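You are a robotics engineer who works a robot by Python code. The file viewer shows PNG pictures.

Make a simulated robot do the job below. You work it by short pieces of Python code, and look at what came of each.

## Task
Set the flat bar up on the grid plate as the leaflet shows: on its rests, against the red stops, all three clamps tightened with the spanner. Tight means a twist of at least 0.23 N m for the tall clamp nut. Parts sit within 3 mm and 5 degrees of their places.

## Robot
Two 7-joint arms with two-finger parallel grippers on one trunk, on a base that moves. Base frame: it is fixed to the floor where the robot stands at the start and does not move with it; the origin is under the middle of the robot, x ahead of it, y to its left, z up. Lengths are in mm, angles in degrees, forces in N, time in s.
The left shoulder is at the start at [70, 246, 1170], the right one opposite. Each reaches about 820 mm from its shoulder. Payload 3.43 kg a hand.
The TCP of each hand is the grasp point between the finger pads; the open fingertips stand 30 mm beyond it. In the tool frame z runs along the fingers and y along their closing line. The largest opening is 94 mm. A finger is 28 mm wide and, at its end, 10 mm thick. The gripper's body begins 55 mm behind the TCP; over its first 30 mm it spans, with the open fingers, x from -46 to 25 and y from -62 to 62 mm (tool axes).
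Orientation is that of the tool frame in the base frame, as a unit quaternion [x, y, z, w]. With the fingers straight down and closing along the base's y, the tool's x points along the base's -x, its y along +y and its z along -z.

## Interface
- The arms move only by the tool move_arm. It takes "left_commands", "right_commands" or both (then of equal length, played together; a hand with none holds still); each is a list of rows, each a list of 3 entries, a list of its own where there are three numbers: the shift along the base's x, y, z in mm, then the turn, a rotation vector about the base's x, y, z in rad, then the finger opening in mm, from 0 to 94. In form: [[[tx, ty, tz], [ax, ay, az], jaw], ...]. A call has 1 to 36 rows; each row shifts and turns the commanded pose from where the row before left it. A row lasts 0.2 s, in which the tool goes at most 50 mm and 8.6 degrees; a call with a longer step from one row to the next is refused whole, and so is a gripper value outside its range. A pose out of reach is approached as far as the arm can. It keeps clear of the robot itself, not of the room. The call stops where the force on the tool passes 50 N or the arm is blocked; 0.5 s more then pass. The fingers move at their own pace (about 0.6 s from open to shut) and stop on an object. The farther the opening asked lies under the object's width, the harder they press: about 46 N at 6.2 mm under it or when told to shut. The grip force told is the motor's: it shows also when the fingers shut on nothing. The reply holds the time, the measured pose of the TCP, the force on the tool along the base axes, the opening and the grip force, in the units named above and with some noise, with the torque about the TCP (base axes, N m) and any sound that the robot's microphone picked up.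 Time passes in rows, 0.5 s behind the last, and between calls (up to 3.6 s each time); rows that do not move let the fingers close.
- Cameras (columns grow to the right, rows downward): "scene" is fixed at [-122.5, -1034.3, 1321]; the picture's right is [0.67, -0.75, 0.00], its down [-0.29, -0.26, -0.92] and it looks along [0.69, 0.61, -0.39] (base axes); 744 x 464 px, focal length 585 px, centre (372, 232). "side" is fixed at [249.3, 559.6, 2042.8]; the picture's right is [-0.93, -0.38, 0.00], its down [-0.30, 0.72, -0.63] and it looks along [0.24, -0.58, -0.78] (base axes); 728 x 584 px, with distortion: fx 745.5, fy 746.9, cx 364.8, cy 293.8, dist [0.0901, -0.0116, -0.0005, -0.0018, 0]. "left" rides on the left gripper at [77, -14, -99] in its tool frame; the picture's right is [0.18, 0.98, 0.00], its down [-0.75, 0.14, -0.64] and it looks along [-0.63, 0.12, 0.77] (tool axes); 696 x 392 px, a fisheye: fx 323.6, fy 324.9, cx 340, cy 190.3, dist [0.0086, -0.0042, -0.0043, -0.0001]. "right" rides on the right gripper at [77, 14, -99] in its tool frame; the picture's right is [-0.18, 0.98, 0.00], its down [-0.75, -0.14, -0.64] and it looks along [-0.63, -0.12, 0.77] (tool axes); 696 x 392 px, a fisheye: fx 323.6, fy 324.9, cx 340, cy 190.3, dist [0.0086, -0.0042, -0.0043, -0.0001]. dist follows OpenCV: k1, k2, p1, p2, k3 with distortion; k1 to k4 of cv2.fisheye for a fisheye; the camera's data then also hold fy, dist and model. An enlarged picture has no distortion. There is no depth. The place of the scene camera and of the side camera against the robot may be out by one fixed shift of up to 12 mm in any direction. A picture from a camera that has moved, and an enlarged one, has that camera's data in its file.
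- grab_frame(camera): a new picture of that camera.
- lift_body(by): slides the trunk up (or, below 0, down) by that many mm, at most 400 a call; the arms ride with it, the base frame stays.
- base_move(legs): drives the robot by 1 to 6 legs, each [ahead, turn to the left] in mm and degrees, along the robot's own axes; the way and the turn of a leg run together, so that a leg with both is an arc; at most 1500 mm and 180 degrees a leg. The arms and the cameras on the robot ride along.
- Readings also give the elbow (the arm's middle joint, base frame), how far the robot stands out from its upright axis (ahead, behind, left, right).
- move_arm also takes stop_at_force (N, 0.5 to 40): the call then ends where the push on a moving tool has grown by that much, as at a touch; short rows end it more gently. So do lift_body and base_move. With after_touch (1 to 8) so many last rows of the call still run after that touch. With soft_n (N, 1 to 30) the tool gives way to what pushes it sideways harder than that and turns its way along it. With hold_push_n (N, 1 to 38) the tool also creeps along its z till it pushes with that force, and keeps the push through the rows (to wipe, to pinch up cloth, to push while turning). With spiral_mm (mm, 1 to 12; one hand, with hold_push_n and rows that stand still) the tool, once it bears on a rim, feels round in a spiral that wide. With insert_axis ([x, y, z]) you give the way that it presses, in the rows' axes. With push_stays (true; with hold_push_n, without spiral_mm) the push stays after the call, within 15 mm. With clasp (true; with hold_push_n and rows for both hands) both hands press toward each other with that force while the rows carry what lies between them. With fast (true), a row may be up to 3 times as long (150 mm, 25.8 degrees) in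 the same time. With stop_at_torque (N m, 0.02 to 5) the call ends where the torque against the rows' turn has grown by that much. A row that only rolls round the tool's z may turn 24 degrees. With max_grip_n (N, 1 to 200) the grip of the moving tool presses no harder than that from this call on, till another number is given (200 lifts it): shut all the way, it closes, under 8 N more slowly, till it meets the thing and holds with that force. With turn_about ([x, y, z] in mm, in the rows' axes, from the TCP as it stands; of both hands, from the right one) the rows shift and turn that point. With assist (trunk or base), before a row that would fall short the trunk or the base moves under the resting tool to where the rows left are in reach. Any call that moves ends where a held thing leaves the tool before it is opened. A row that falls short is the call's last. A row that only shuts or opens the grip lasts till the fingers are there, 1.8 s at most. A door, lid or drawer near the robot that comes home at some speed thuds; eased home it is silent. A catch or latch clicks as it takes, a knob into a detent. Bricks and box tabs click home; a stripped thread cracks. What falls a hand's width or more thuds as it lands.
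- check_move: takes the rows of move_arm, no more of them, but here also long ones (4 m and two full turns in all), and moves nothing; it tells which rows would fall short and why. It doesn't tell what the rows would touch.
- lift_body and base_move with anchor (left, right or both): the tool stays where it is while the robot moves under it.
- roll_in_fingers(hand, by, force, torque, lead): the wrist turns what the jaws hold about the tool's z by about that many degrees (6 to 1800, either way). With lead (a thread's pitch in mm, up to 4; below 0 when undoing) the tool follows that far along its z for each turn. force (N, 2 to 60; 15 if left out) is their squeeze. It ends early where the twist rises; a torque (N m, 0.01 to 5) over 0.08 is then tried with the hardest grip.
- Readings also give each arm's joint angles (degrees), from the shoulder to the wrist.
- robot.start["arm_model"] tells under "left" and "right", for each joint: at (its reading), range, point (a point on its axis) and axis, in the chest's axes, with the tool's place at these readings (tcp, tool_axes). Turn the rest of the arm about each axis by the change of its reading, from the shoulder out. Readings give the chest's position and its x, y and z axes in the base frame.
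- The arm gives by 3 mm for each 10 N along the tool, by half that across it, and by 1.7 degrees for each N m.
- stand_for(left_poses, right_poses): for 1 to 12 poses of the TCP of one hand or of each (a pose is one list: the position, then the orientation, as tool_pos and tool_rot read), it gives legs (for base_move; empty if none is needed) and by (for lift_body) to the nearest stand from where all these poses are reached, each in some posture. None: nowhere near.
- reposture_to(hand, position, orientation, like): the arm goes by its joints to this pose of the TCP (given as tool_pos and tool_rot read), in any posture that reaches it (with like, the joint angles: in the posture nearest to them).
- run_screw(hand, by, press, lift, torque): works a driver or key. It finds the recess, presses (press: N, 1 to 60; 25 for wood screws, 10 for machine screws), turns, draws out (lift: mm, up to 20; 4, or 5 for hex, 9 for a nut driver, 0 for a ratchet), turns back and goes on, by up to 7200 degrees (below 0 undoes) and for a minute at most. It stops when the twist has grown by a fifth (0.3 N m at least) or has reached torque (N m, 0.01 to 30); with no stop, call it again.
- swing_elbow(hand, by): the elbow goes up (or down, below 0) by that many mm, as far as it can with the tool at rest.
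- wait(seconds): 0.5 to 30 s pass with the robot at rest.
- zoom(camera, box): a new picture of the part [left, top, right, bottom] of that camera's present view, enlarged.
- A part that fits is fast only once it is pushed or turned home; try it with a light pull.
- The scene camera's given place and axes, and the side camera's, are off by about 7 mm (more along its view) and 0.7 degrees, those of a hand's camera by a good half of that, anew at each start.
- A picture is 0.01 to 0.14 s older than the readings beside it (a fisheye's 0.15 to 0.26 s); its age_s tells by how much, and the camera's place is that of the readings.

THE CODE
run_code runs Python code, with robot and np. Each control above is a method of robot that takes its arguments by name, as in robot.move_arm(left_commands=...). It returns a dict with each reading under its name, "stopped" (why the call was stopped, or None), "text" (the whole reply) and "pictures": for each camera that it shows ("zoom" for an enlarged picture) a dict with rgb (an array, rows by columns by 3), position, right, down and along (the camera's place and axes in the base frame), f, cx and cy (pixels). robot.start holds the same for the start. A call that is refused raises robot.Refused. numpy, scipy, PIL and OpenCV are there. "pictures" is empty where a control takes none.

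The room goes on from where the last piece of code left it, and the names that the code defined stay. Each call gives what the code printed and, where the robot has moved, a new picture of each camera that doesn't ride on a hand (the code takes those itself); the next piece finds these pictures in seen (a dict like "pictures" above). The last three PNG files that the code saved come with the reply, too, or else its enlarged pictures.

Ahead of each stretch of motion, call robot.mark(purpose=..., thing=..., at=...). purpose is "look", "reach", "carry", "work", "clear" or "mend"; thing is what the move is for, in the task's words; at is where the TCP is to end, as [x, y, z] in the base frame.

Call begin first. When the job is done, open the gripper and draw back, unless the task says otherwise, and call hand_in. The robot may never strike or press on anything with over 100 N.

Request:
begin()

```text
The code runs in /workdir/runs/start0.
time: 0.0
left_tool_pos: [576.9, 108.1, 1177.3]
left_tool_rot: [-0.001, 1.0, 0.0, 0.0]
left_ft_force: [-0.1, 1.2, 0.7]
left_ft_torque: [0.02, -0.01, -0.05]
left_finger_gap: 93.8
left_grip_force: 0.1
left_joint angles: [143.3, -1.2, 24.2, 63.7, 16.7, -98.5, 52.5]
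left_elbow: [263.4, 226.3, 1385.0]
right_tool_pos: [334.6, -638.3, 1178.3]
right_tool_rot: [0.0, 1.0, 0.0, -0.001]
right_ft_force: [-1.3, 0.9, 0.8]
right_ft_torque: [-0.03, -0.01, 0.03]
right_finger_gap: 94.2
right_grip_force: 0.1
right_joint angles: [150.0, 10.2, -68.7, 81.4, 53.1, -94.3, -43.7]
right_elbow: [218.4, -324.3, 1406.9]
trunk travel left (down, up): [-750.0, 90.0]
robot x, y, heading: [-0.4, -3.7, 0.0]
stands out: [637.0, 272.0, 309.0, 700.0]
chest position: [0.4, -0.2, 1170.9]
chest axes: [[1.0, 0.0, -0.0001], [0.0, 1.0, 0.0002], [0.0001, -0.0002, 1.0]]
at 0 s; pictures: scene, side
```

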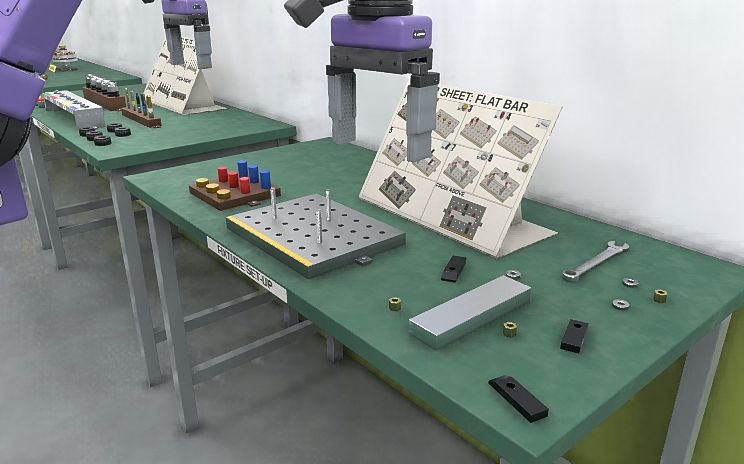

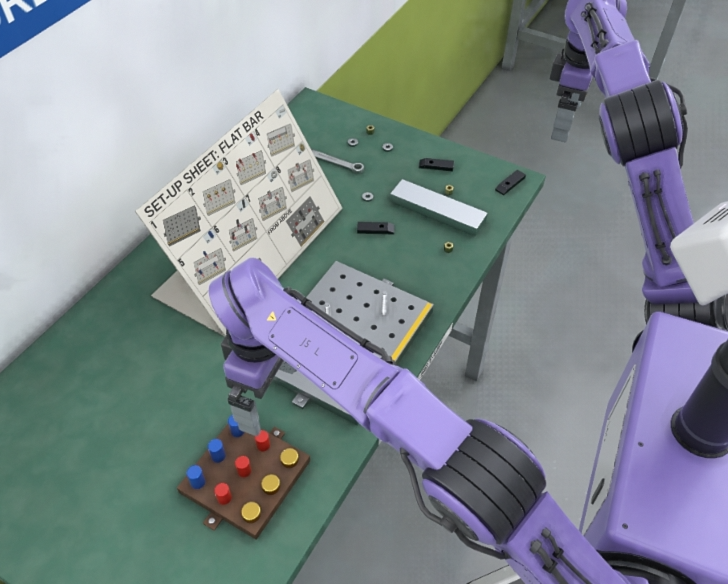

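```python
from PIL import Image
import cv2, json
print(robot.start.keys())
print(robot.start['arm_model'])
def save(p,name):
    Image.fromarray(p['rgb']).save(name)
z=robot.zoom(camera='side',box=[130,80,350,340]); save(z['pictures']['zoom'],'z1.png')
print({k:v for k,v in z['pictures']['zoom'].items() if k!='rgb'}, z['pictures']['zoom']['rgb'].shape)
l=robot.grab_frame(camera='left'); save(l['pictures']['left'],'l.png')
print({k:v for k,v in l['pictures']['left'].items() if k!='rgb'})
r=robot.grab_frame(camera='right'); save(r['pictures']['right'],'r.png')
```

```text
dict_keys(['stopped', 'text', 'time', 'left_tool_pos', 'left_tool_rot', 'left_ft_force', 'left_ft_torque', 'left_finger_gap', 'left_grip_force', 'left_joint angles', 'left_elbow', 'right_tool_pos', 'right_tool_rot', 'right_ft_force', 'right_ft_torque', 'right_finger_gap', 'right_grip_force', 'right_joint angles', 'right_elbow', 'trunk travel left (down, up)', 'robot x, y, heading', 'stands out', 'chest position', 'chest axes', 'pictures', 'arm_model'])
{'left': {'at': [143.35, -1.18, 24.21, 63.75, 16.7, -98.46, 52.51], 'range': [[-66.0, 170.0], [-23.0, 147.0], [-147.0, 147.0], [2.0, 144.0], [-164.0, 164.0], [-164.0, 164.0], [-172.0, 172.0]], 'point': [[69.8, 177.3, 0.0], [69.8, 246.5, 0.0], [121.7, 244.7, 69.7], [264.2, 228.4, 216.0], [368.5, 192.9, 229.6], [576.8, 107.1, 197.9], [576.8, 107.1, 142.9]], 'axis': [[0.0, -1.0, 0.0002], [-0.8023, 0.0001, 0.5969], [-0.5967, 0.0205, -0.8022], [0.3403, 0.9118, -0.2298], [-0.9157, 0.3769, 0.1394], [-0.6871, -0.5272, 0.5], [-0.0003, 0.0002, 1.0]], 'slides': [False, False, False, False, False, False, False], 'tcp': [576.8, 107.1, 7.9], 'tool_axes': [[-1.0, -0.0003, -0.0003], [-0.0003, 1.0, -0.0002], [0.0003, -0.0002, -1.0]]}, 'right': {'at': [149.96, 10.24, -68.7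, 81.37, 53.08, -94.29, -43.71], 'range': [[-66.0, 170.0], [-23.0, 147.0], [-147.0, 147.0], [2.0, 144.0], [-164.0, 164.0], [-164.0, 164.0], [-172.0, 172.0]], 'point': [[69.8, -176.9, 0.1], [69.8, -246.1, 0.1], [112.6, -261.5, 74.1], [219.3, -324.7, 237.2], [265.2, -425.7, 242.9], [334.1, -637.9, 198.9], [334.1, -638.0, 143.9]], 'axis': [[0.0, -1.0, 0.0002], [0.8657, -0.0001, -0.5005], [0.4926, -0.1776, 0.852], [0.8389, 0.3575, -0.4105], [0.3029, -0.9332, -0.1935], [-0.5979, -0.6264, -0.5002], [0.0004, -0.0004, -1.0]], 'slides': [False, False, False, False, False, False, False], 'tcp': [334.1, -638.0, 8.9], 'tool_axes': [[-1.0, -0.0003, -0.0004], [-0.0003, 1.0, -0.0004], [0.0004, -0.0004, -1.0]]}}
{'position': array([ 249.3,  559.6, 2042.8]), 'right': array([-0.9255, -0.3787,  0.    ]), 'down': array([-0.2953,  0.7216, -0.6261]), 'along': array([ 0.2371, -0.5795, -0.7797]), 'f': 1679.7, 'cx': 642.0, 'cy': 477.1, 'age_s': 0.082} (581, 728, 3)
{'position': array([ 498. ,   91.1, 1276.5]), 'right': array([-1.854e-01,  9.826e-01, -2.000e-04]), 'down': array([0.7537, 0.1423, 0.6417]), 'along': array([ 0.6305,  0.1188, -0.767 ]), 'f': 323.6, 'cx': 340.0, 'cy': 190.3, 'fy': 324.9, 'dist': array([ 0.0086, -0.0042, -0.0043, -0.0001]), 'model': 'fisheye', 'age_s': 0.201}
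at 0 s; pictures: z1.png, l.png, r.png
```

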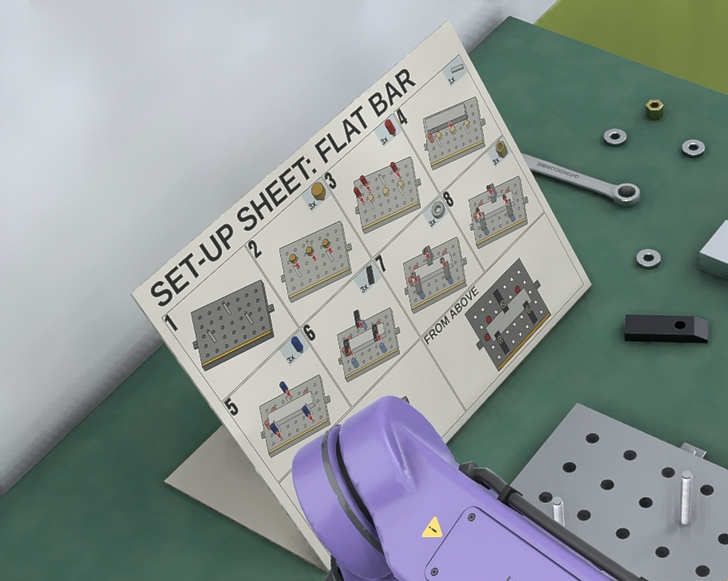

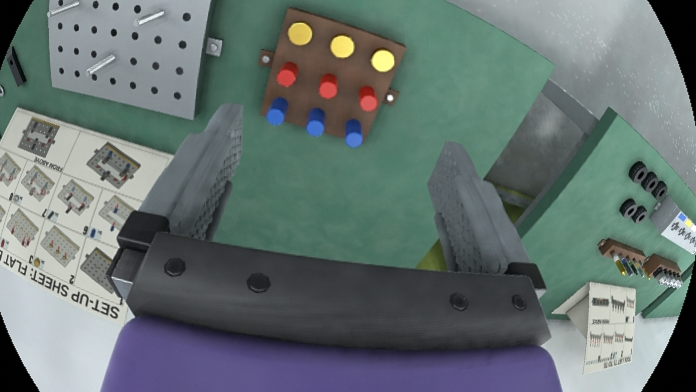

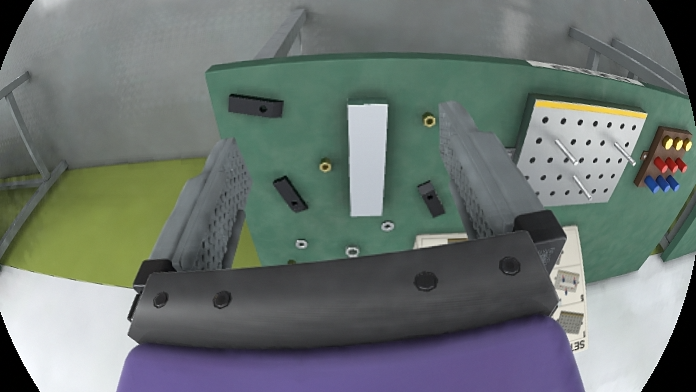

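```python
def zoom(cam,box,name=None):
    z=robot.zoom(camera=cam,box=box)['pictures']['zoom']
    if name: save(z,name)
    return z
zoom('scene',[420,175,520,255],'z1.png')
zoom('scene',[370,120,520,220],'z2.png')
zoom('scene',[440,95,560,195],'z3.png')
```

```text
at 0 s; pictures: z1.png, z2.png, z3.png
```

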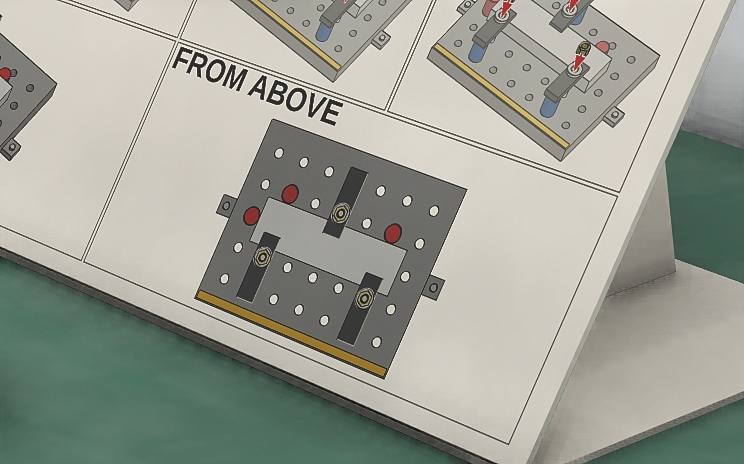

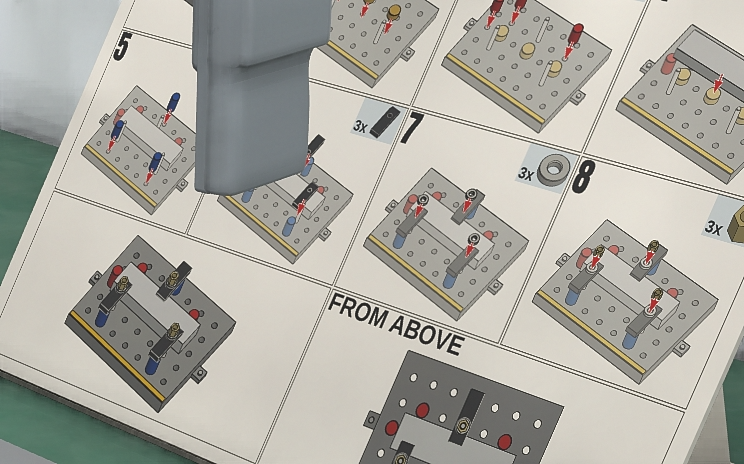

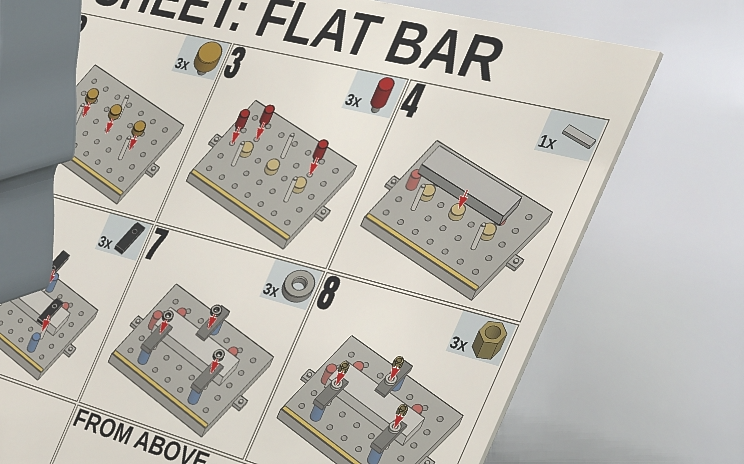

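```python
zoom('side',[155,195,215,250],'z1.png')
zoom('side',[195,165,255,220],'z2.png')
zoom('side',[225,140,285,195],'z3.png')
```

```text
at 0 s; pictures: z1.png, z2.png, z3.png
```

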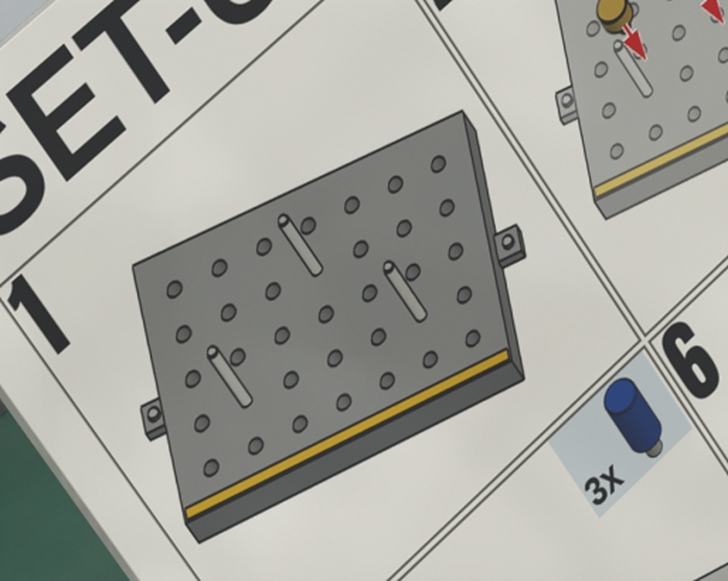

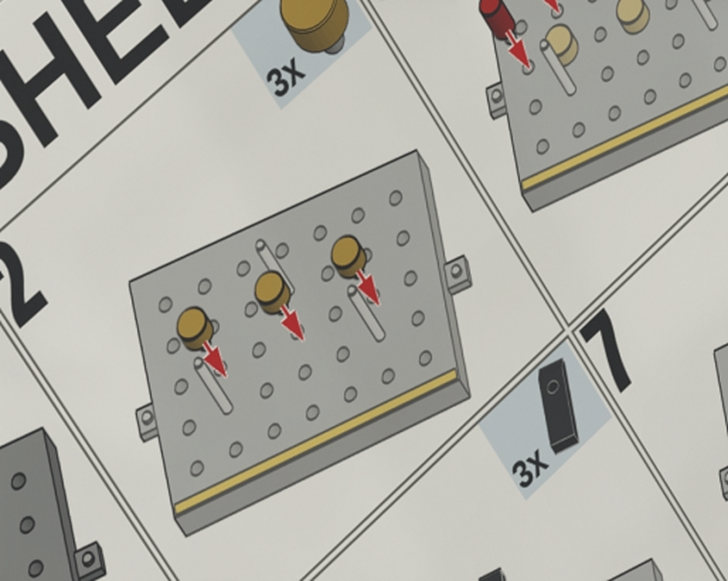

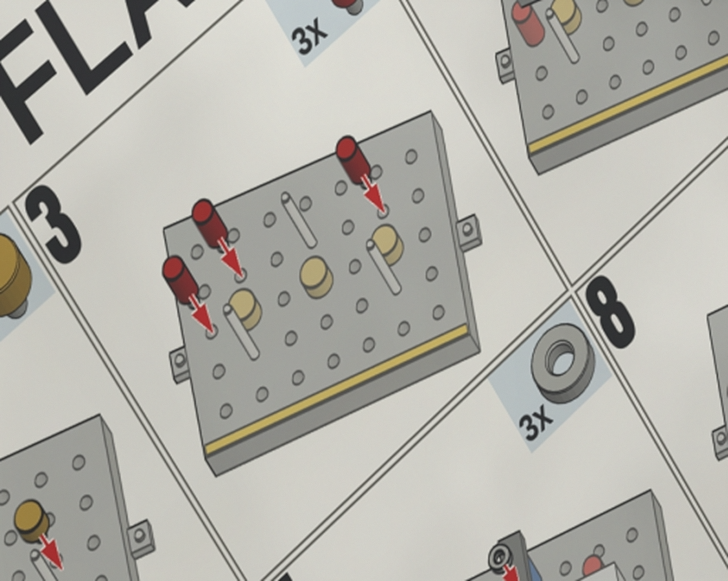

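```python
zoom('side',[185,235,245,290],'z1.png')
zoom('side',[215,205,275,260],'z2.png')
zoom('scene',[435,188,495,245],'z3.png')
```

```text
at 0 s; pictures: z1.png, z2.png, z3.png
```

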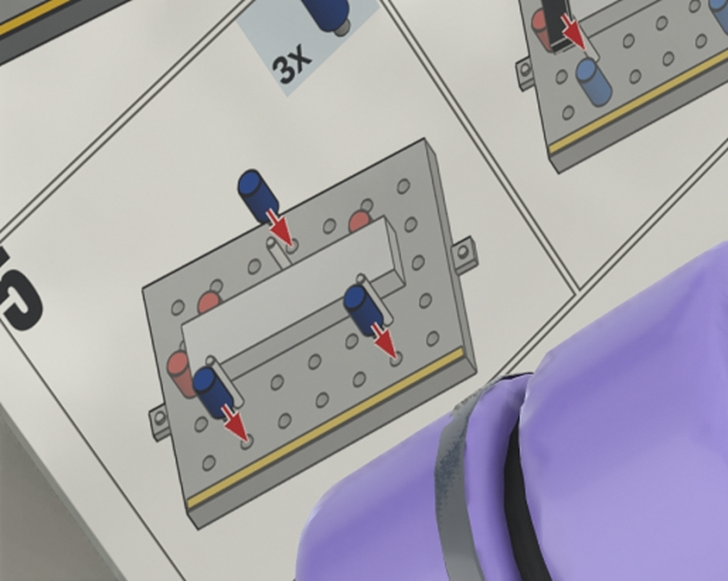

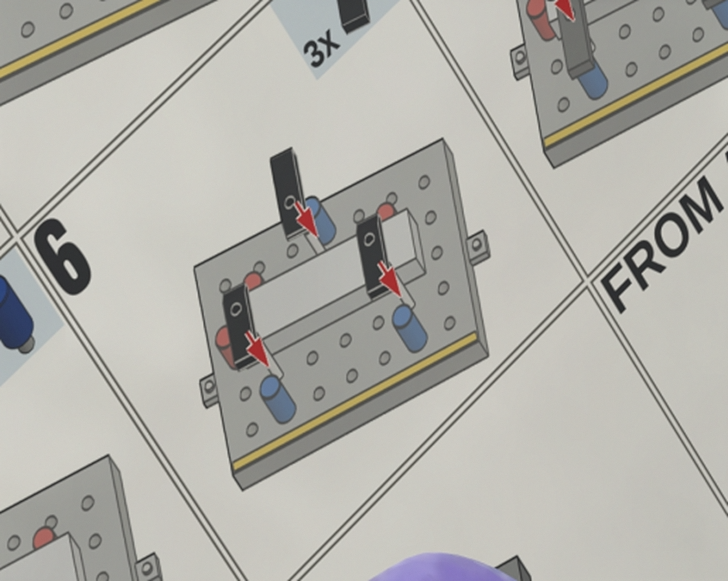

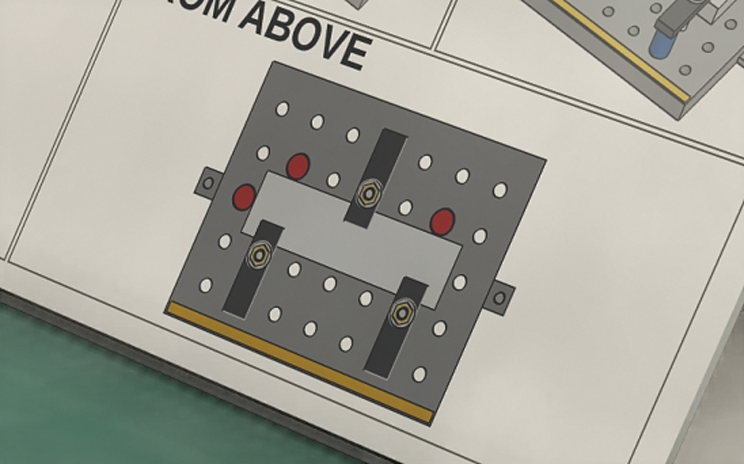

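```python
Zp=zoom('scene',[215,175,415,300],'z1.png')
Zr=zoom('scene',[180,145,300,220],'z2.png')
Zs=zoom('side',[170,410,320,540],'z3.png')
```

```text
at 0 s; pictures: z1.png, z2.png, z3.png
```

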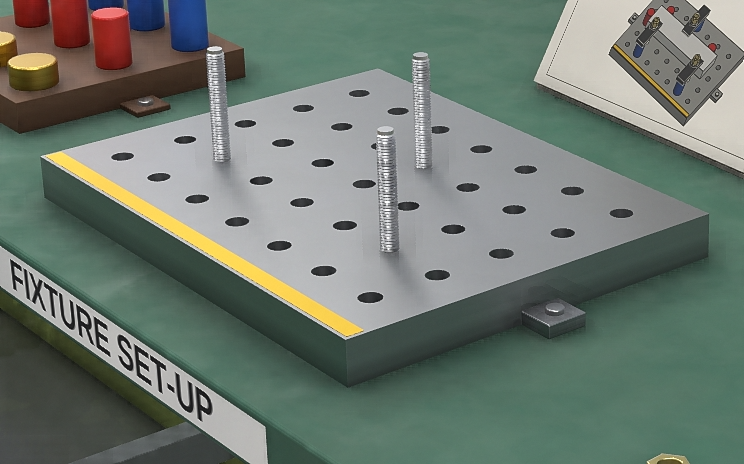

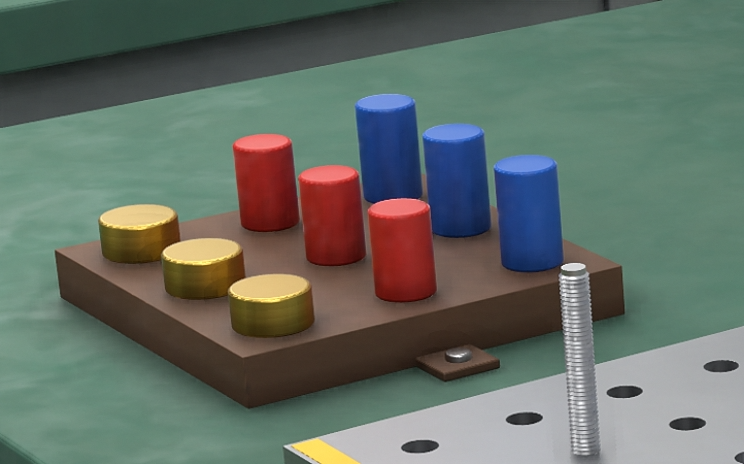

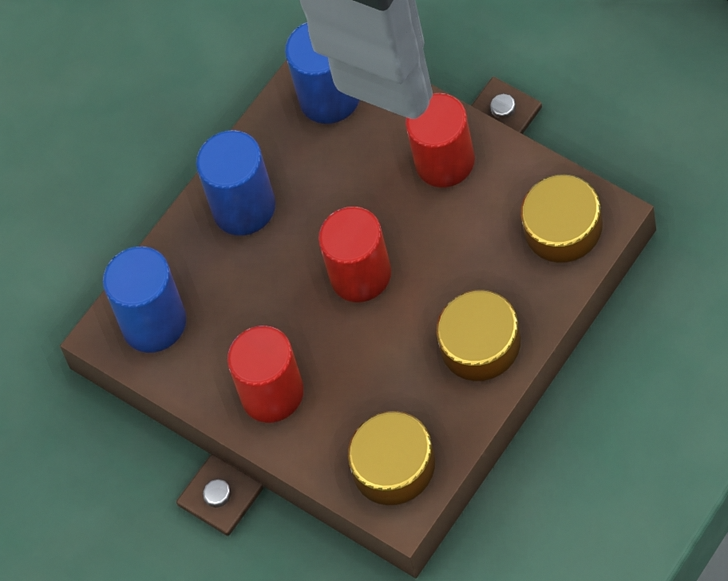

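```python
zoom('scene',[545,225,685,315],'z1.png')
zoom('scene',[380,245,550,360],'z2.png')
zoom('side',[305,110,545,265],'z3.png')
```

```text
at 0 s; pictures: z1.png, z2.png, z3.png
```

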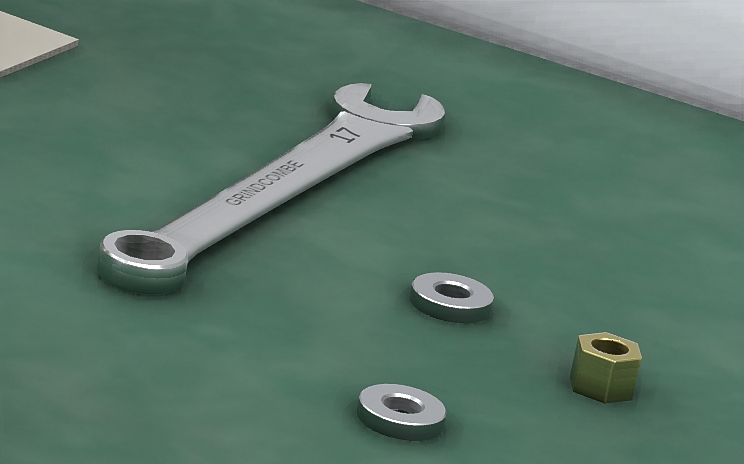

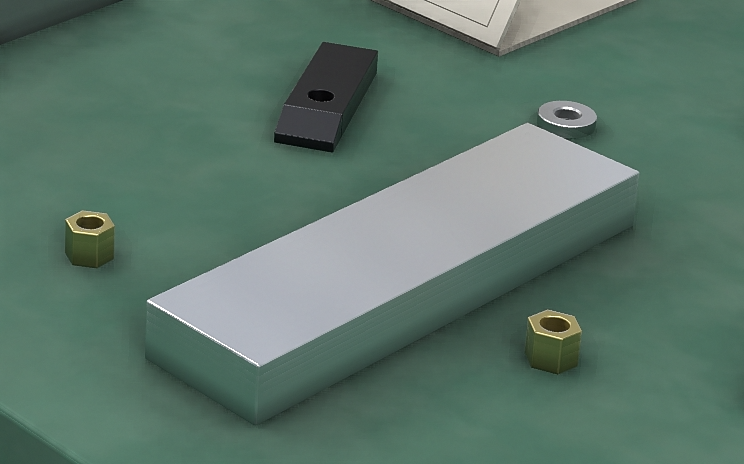

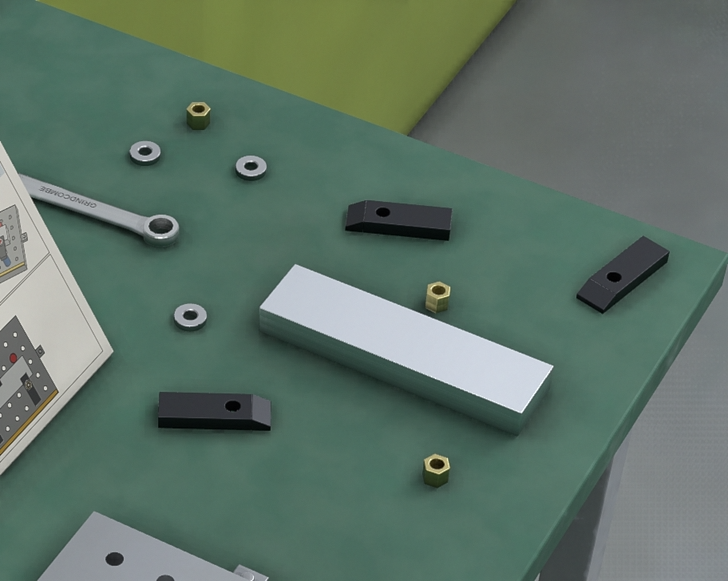

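```python
ZL1=zoom('left',[30,0,240,130],'z1.png')
ZL2=zoom('left',[245,0,415,160],'z2.png')
ZR1=zoom('right',[505,85,696,215],'z3.png')
for z in (ZL1,ZL2,ZR1): print({k:v for k,v in z.items() if k!='rgb'}, z['rgb'].shape)
print({k:v for k,v in robot.start['pictures']['scene'].items() if k!='rgb'})
print({k:v for k,v in robot.start['pictures']['side'].items() if k!='rgb'})
```

```text
{'position': array([ 498. ,   91.1, 1276.5]), 'right': array([-1.854e-01,  9.826e-01, -2.000e-04]), 'down': array([0.7537, 0.1423, 0.6417]), 'along': array([ 0.6305,  0.1188, -0.767 ]), 'f': 356.8, 'cx': 765.0, 'cy': 765.0, 'age_s': 0.201} (696, 696, 3)
{'position': array([ 498. ,   91.1, 1276.5]), 'right': array([-1.854e-01,  9.826e-01, -2.000e-04]), 'down': array([0.7537, 0.1423, 0.6417]), 'along': array([ 0.6305,  0.1188, -0.767 ]), 'f': 1140.4, 'cx': 391.1, 'cy': 791.4, 'age_s': 0.201} (696, 696, 3)
{'position': array([ 256.6, -623.6, 1278.1]), 'right': array([1.853e-01, 9.827e-01, 8.000e-04]), 'down': array([ 0.7539, -0.1427,  0.6413]), 'along': array([ 0.6304, -0.1183, -0.7673]), 'f': 304.9, 'cx': 42.0, 'cy': 653.7, 'age_s': 0.209} (696, 696, 3)
{'position': array([ -122.5, -1034.3,  1321. ]), 'right': array([ 0.6655, -0.7464,  0.    ]), 'down': array([-0.2943, -0.2624, -0.919 ]), 'along': array([ 0.686 ,  0.6115, -0.3943]), 'f': 585.3, 'cx': 372.0, 'cy': 232.0, 'age_s': 0.081}
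{'position': array([ 249.3,  559.6, 2042.8]), 'right': array([-0.9255, -0.3787,  0.    ]), 'down': array([-0.2953,  0.7216, -0.6261]), 'along': array([ 0.2371, -0.5795, -0.7797]), 'f': 745.5, 'cx': 364.8, 'cy': 293.8, 'fy': 746.9, 'dist': array([ 0.0901, -0.0116, -0.0005, -0.0018,  0.    ]), 'model': 'radial', 'age_s': 0.082}
at 0 s; pictures: z1.png, z2.png, z3.png
```

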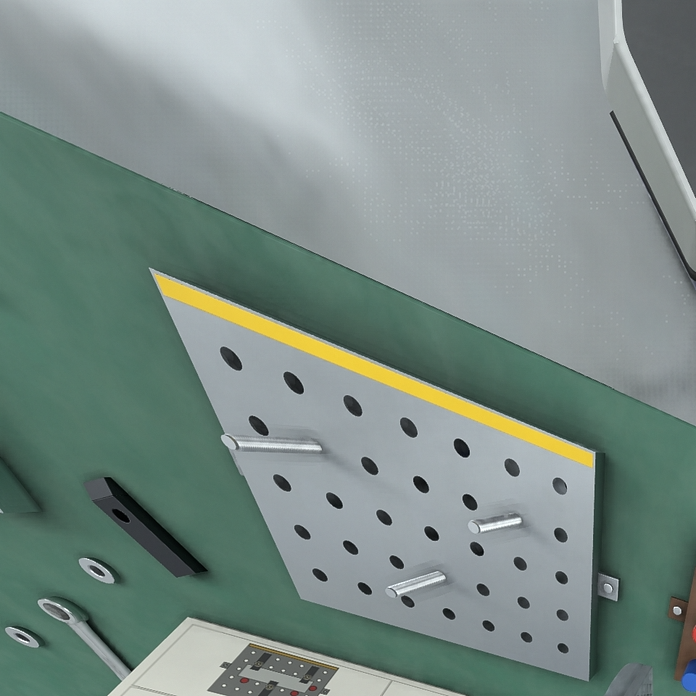

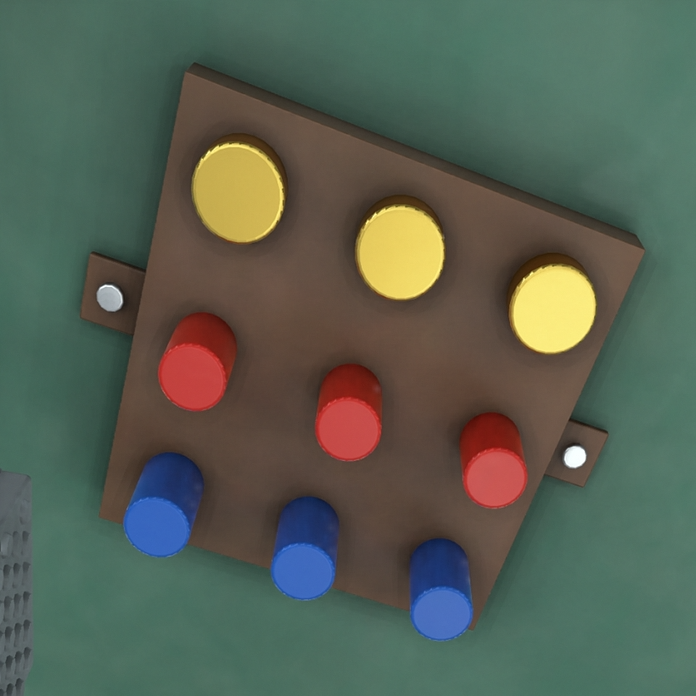

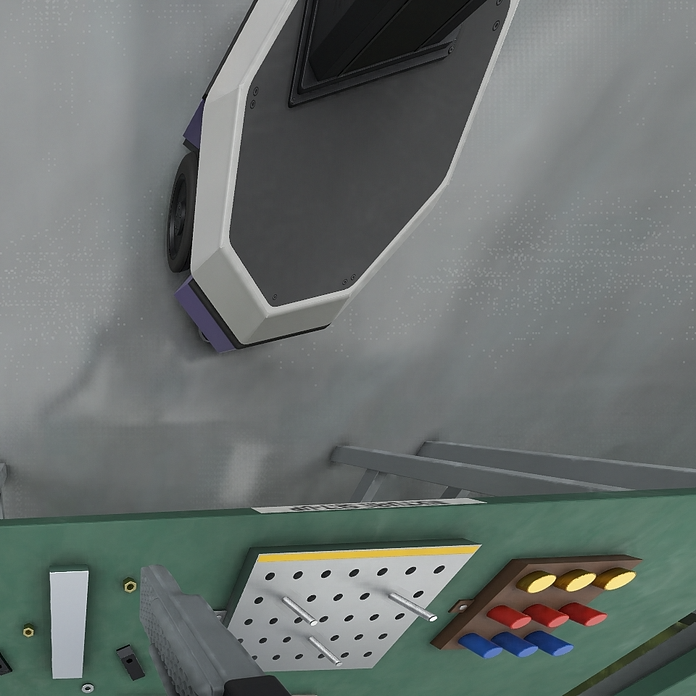

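```python
from scipy.spatial.transform import Rotation as Rot
from scipy.optimize import least_squares
np.set_printoptions(precision=2,suppress=True,linewidth=160)
def camR(p):
    R=np.stack([p['right'],p['down'],p['along']],1).astype(float)
    U,S,Vt=np.linalg.svd(R); return U@Vt
def undist(p,uv):
    uv=np.atleast_2d(np.array(uv,float))
    K=np.array([[p['f'],0,p['cx']],[0,p.get('fy',p['f']),p['cy']],[0,0,1.]])
    m=p.get('model')
    if m=='fisheye': n=cv2.fisheye.undistortPoints(uv[:,None],K,np.array(p['dist'],float))[:,0]
    elif m=='radial': n=cv2.undistortPoints(uv[:,None],K,np.array(p['dist'],float))[:,0]
    else: n=(uv-[p['cx'],p['cy']])/p['f']
    return n
def todist(p,n):
    n=np.atleast_2d(n)
    K=np.array([[p['f'],0,p['cx']],[0,p.get('fy',p['f']),p['cy']],[0,0,1.]])
    m=p.get('model')
    if m=='fisheye': return cv2.fisheye.distortPoints(n[:,None].astype(float),K,np.array(p['dist'],float))[:,0]
    if m=='radial': return cv2.projectPoints(np.c_[n,np.ones(len(n))],np.zeros(3),np.zeros(3),K,np.array(p['dist'],float))[0][:,0]
    return n*p['f']+[p['cx'],p['cy']]
CORR={c:np.zeros(6) for c in ('scene','side','left','right')}
def pose(p,corr=None):
    c=CORR[p['cam']] if corr is None else corr
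    R=camR(p); return np.array(p['position'],float)+R@c[:3], R@Rot.from_rotvec(c[3:]).as_matrix()
def rays(p,uv):
    o,R=pose(p); n=undist(p,uv); d=np.c_[n,np.ones(len(n))]@R.T
    return o,d/np.linalg.norm(d,axis=1)[:,None]
def proj(p,X):
    o,R=pose(p); c=(np.atleast_2d(X)-o)@R
    return todist(p,c[:,:2]/c[:,2:])
def onz(p,uv,z):
    o,d=rays(p,uv); r=o+d*((z-o[2])/d[:,2])[:,None]
    return r[0] if np.ndim(uv)==1 else r
def tri(obs):
    A=np.zeros((3,3));b=np.zeros(3);L=[]
    for p,uv in obs:
        o,d=rays(p,uv); d=d[0]; M=np.eye(3)-np.outer(d,d); A+=M;b+=M@o;L.append((o,M))
    X=np.linalg.solve(A,b); return X,[round(float(np.linalg.norm(M@(X-o))),1) for o,M in L]
def zoom(cam,box,name=None):
    z=robot.zoom(camera=cam,box=[int(round(b)) for b in box])['pictures']['zoom']; z['cam']=cam
    if name: save(z,name)
    return z
def grab(cam,name=None):
    z=robot.grab_frame(camera=cam)['pictures'][cam]; z['cam']=cam
    if name: save(z,name)
    return z
Zp['cam']='scene';Zr['cam']='scene';Zs['cam']='side';ZL1['cam']='left';ZL2['cam']='left';ZR1['cam']='right'
for a,b,c in [((122,156),(559,486),(440,569)),((370,297),(231,358),(270,576)),((621,213),(320,575),(240,660)),((358,93),(563,648),(370,658))]:
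    print(tri([(Zp,a),(ZL1,b)]))
Zsp=zoom('side',[270,250,440,415],'z1.png')
ZR2=zoom('right',[510,90,600,210],'z2.png')
ZL3=zoom('left',[120,0,235,125],'z3.png')
print(ZR2['f'],ZL3['f'])
```

```text
(array([547.04, -89.37, 869.85]), [1.7, 1.7])
(array([ 513.9 , -324.89,  867.76]), [3.4, 3.4])
(array([ 671.46, -349.25,  867.44]), [3.8, 3.8])
(array([ 704.22, -112.48,  869.04]), [2.6, 2.6])
1386.0 1149.7
at 0 s; pictures: z1.png, z2.png, z3.png
```

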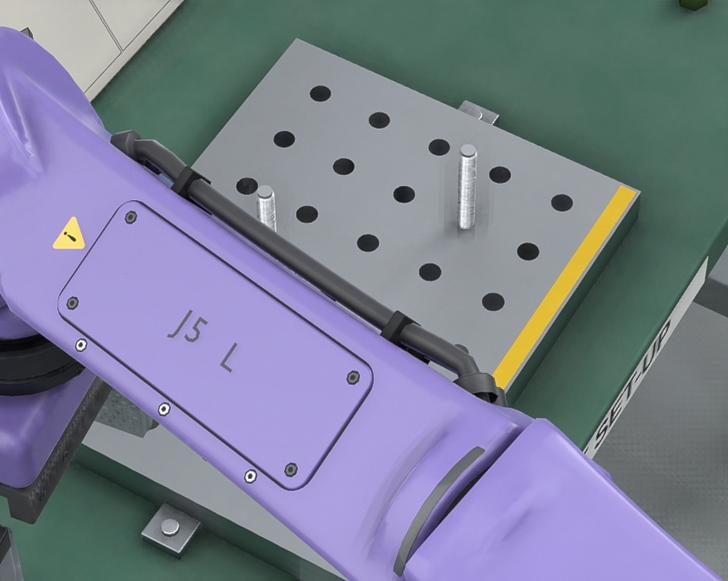

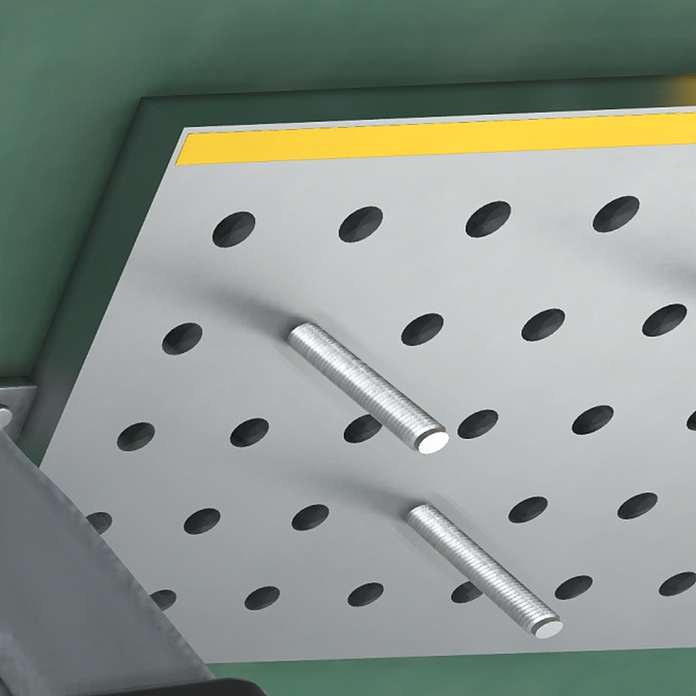

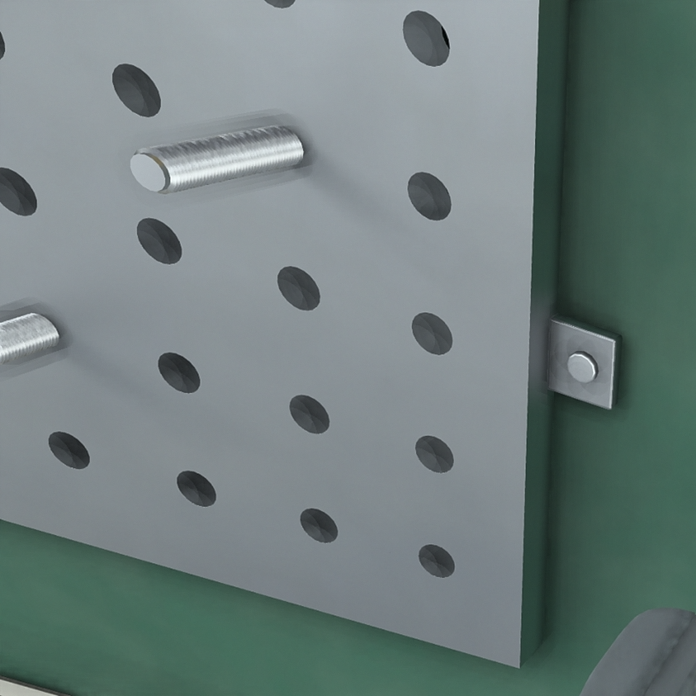

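```python
for i in range(3):
    g=robot.grab_frame(camera='left'); print(g['text']); p=g['pictures']['left']; print(p['position'],p['right'].tolist(),p['along'].tolist())
print(g.keys())
print(robot.check_move(left_commands=[[[0,0,-250],[0,0,0],50]])['text'])
```

```text
taken
[ 498.    91.1 1276.5] [-0.1854, 0.9826, -0.0002] [0.6305, 0.1188, -0.767]
taken
[ 498.    91.1 1276.5] [-0.1854, 0.9826, -0.0002] [0.6305, 0.1188, -0.767]
taken
[ 498.    91.1 1276.5] [-0.1854, 0.9826, -0.0002] [0.6305, 0.1188, -0.767]
dict_keys(['stopped', 'text', 'taken', 'pictures'])
every row is in reach
at 0 s; pictures: scene, side
```

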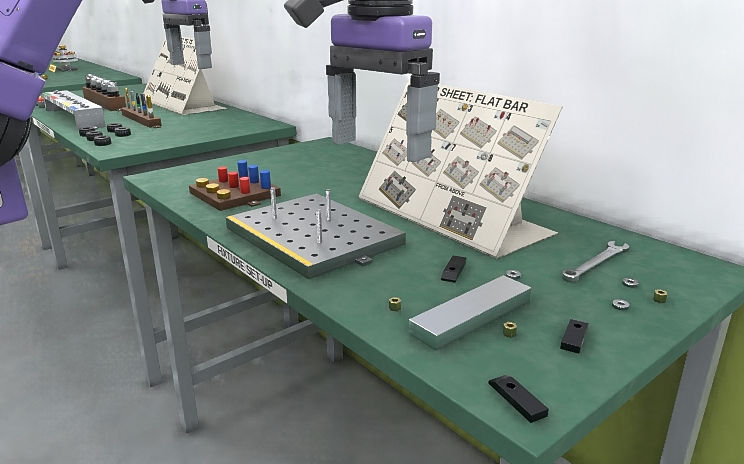

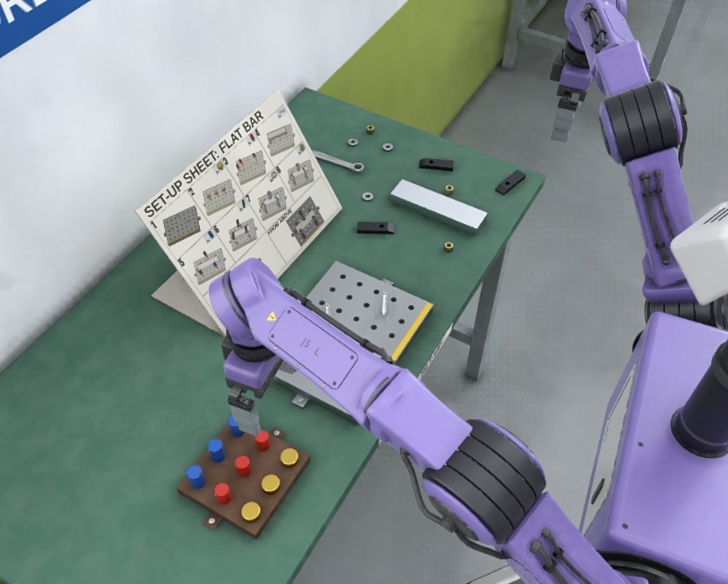

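```python
PL=np.array([547.0,-89.0,868.5,np.radians(-8.3)])  # c0r0 x,y,z,yaw
def hole(c,r,P=None,dz=0):
    P=PL if P is None else P
    a=P[3]; return np.array([P[0]+40*(r*np.cos(a)+c*np.sin(a)),P[1]+40*(r*np.sin(a)-c*np.cos(a)),P[2]+dz])
STUDS=[(1,1),(5,1),(3,3)]
def blobs(p,thr=None,amin=40):
    g=p['rgb'].astype(np.float32); g=g.max(2)
    bg=cv2.medianBlur(g.astype(np.uint8),101).astype(np.float32)
    m=(g<bg*0.68).astype(np.uint8)
    m=cv2.morphologyEx(m,cv2.MORPH_OPEN,np.ones((3,3),np.uint8))
    cs,_=cv2.findContours(m,cv2.RETR_EXTERNAL,cv2.CHAIN_APPROX_NONE); out=[]
    H,W=g.shape
    for c in cs:
        if len(c)<12 or cv2.contourArea(c)<amin: continue
        q=c[:,0].astype(float)
        if q[:,0].min()<2 or q[:,1].min()<2 or q[:,0].max()>W-3 or q[:,1].max()>H-3: continue
        (x,y),(a,b),t=cv2.fitEllipse(c)
        t_=np.radians(t); d=q-[x,y]; u=d@[np.cos(t_),np.sin(t_)]; v=d@[-np.sin(t_),np.cos(t_)]
        e=(np.sqrt((u/(a/2))**2+(v/(b/2))**2)-1)*min(a,b)/2
        if np.abs(e).max()<1.3+0.02*min(a,b): out.append((x,y,a,b))
    return np.array(out).reshape(-1,4)
def plate_obs(p,tol=13,skip=()):
    B=blobs(p); o=[]
    if not len(B): return o
    W=onz(p,B[:,:2],PL[2])
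    for b,w in zip(B,W):
        best=min(((np.linalg.norm(hole(c,r)-w),c,r) for c in range(7) for r in range(5)))
        if best[0]<tol and best[1:] not in STUDS and best[1:] not in skip:
            e=proj(p,np.array([w+[6*np.cos(t),6*np.sin(t),0] for t in np.linspace(0,6.28,20)]))
            ar=cv2.contourArea(e.astype(np.float32))
            if 0.55<np.pi*b[2]*b[3]/4/ar<1.6: o.append((p,('h',best[1],best[2]),b[:2]))
    return o
OBS=[]
views=[Zp,Zsp,ZL1,ZL3,ZR2,zoom('scene',[222,190,325,255]),zoom('scene',[300,200,410,275]),zoom('left',[45,0,140,100]),zoom('right',[570,95,655,210]),zoom('side',[310,258,400,330]),zoom('side',[350,290,435,360])]
for v in views:
    o=plate_obs(v,tol=17); OBS+=o
    d=np.array([onz(v,x[2],PL[2])-hole(*x[1][1:]) for x in o])
    print(v['cam'],len(o),d.mean(0) if len(o) else None,d.std(0) if len(o) else None)
```

```text
scene 31 [5.04 1.91 0.  ] [0.43 0.43 0.  ]
side 14 [-4.6  10.71  0.  ] [0.23 0.37 0.  ]
left 31 [-2.53  2.75  0.  ] [0.84 1.53 0.  ]
left 13 [-2.7   1.43  0.  ] [0.61 0.69 0.  ]
right 19 [ -2.98 -11.02   0.  ] [0.94 0.94 0.  ]
scene 18 [4.64 1.72 0.  ] [0.25 0.26 0.  ]
scene 19 [5.19 1.42 0.  ] [0.27 0.26 0.  ]
left 22 [-2.36  3.45  0.  ] [0.79 1.14 0.  ]
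right 19 [ -3.46 -12.49   0.  ] [0.97 0.89 0.  ]
side 11 [-4.83 11.    0.  ] [0.18 0.29 0.  ]
side 7 [-4.64 10.52  0.  ] [0.14 0.25 0.  ]
at 0 s; pictures: 034_zoom.png, 035_zoom.png, 036_zoom.png
```

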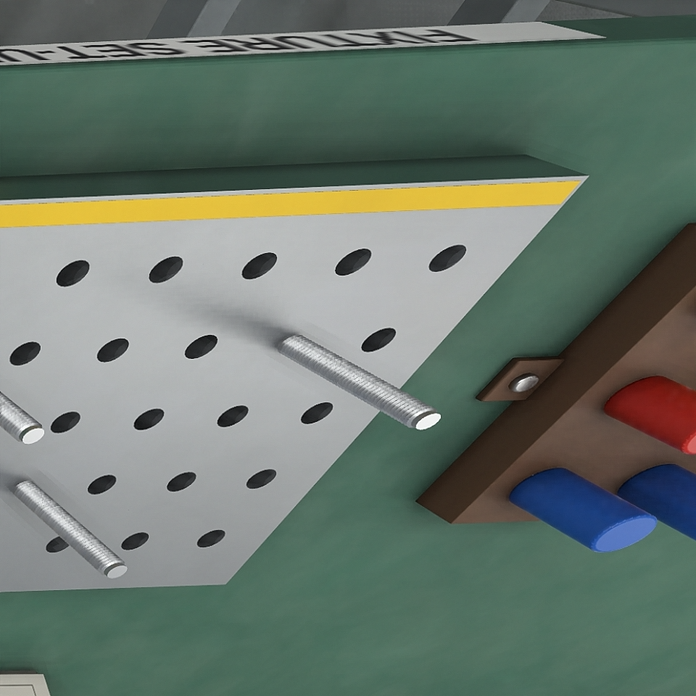

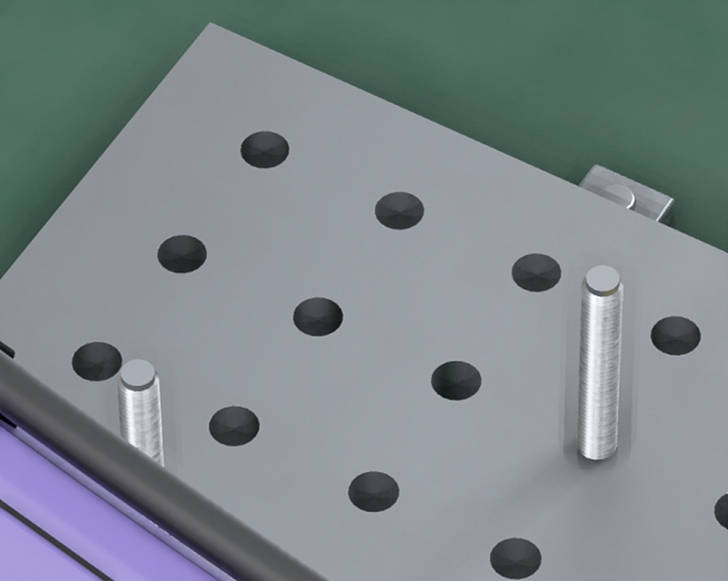

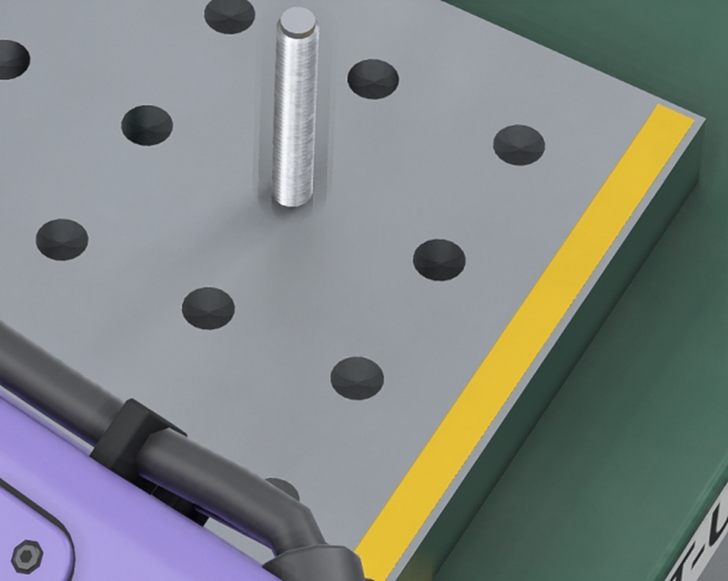

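```python
Ra=zoom('right',[335,90,455,240],'z1.png')
Rb=zoom('right',[220,85,345,265],'z2.png')
Sa=zoom('side',[340,115,460,215],'z3.png')
```

```text
at 0 s; pictures: z1.png, z2.png, z3.png
```

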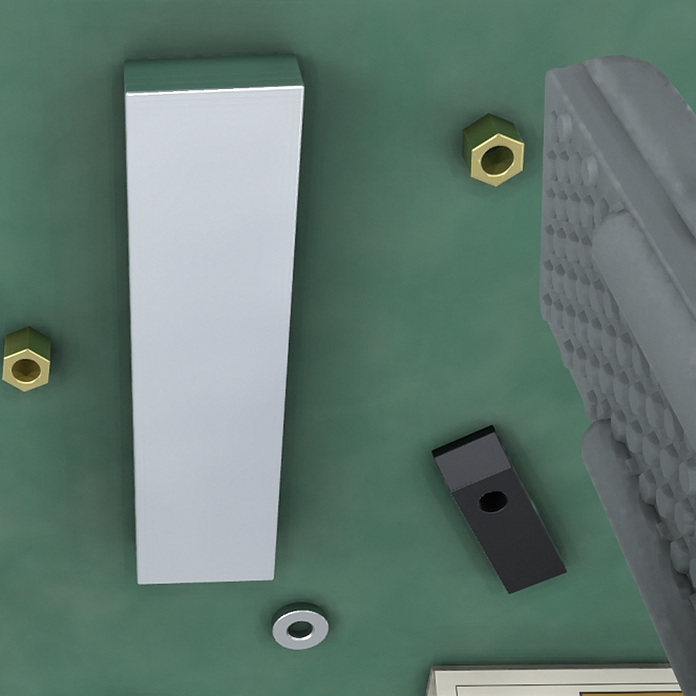

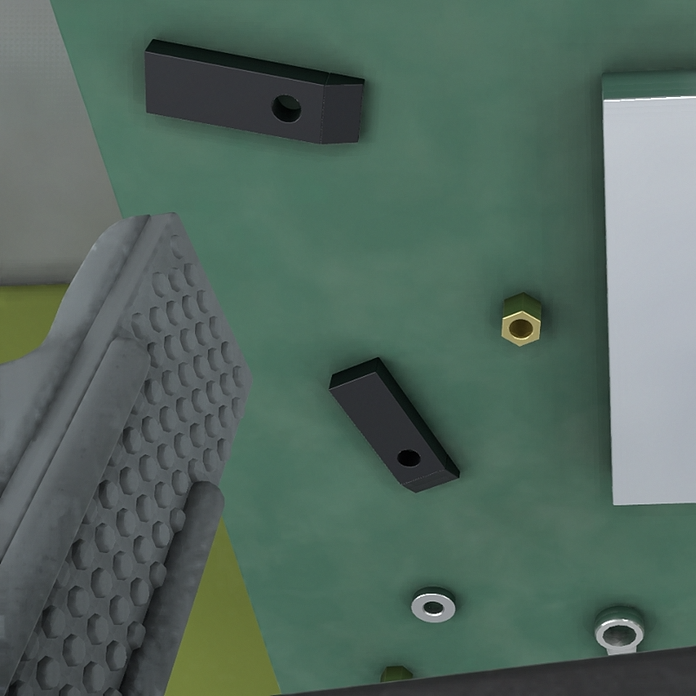

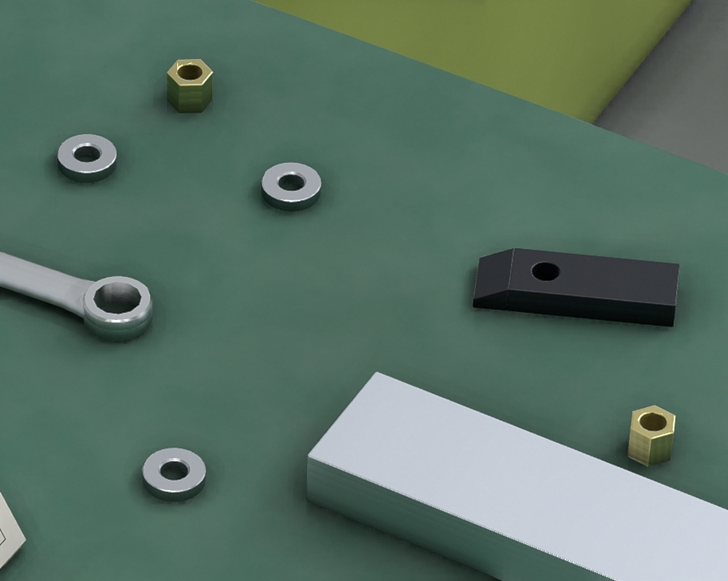

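```python
Sb=zoom('side',[415,155,535,260],'z1.png')
Ca=zoom('scene',[380,245,550,360],'z2.png')
Cb=zoom('scene',[475,300,645,425],'z3.png')
Cc=zoom('scene',[545,225,685,315])
```

```text
at 0 s; pictures: z1.png, z2.png, z3.png
```

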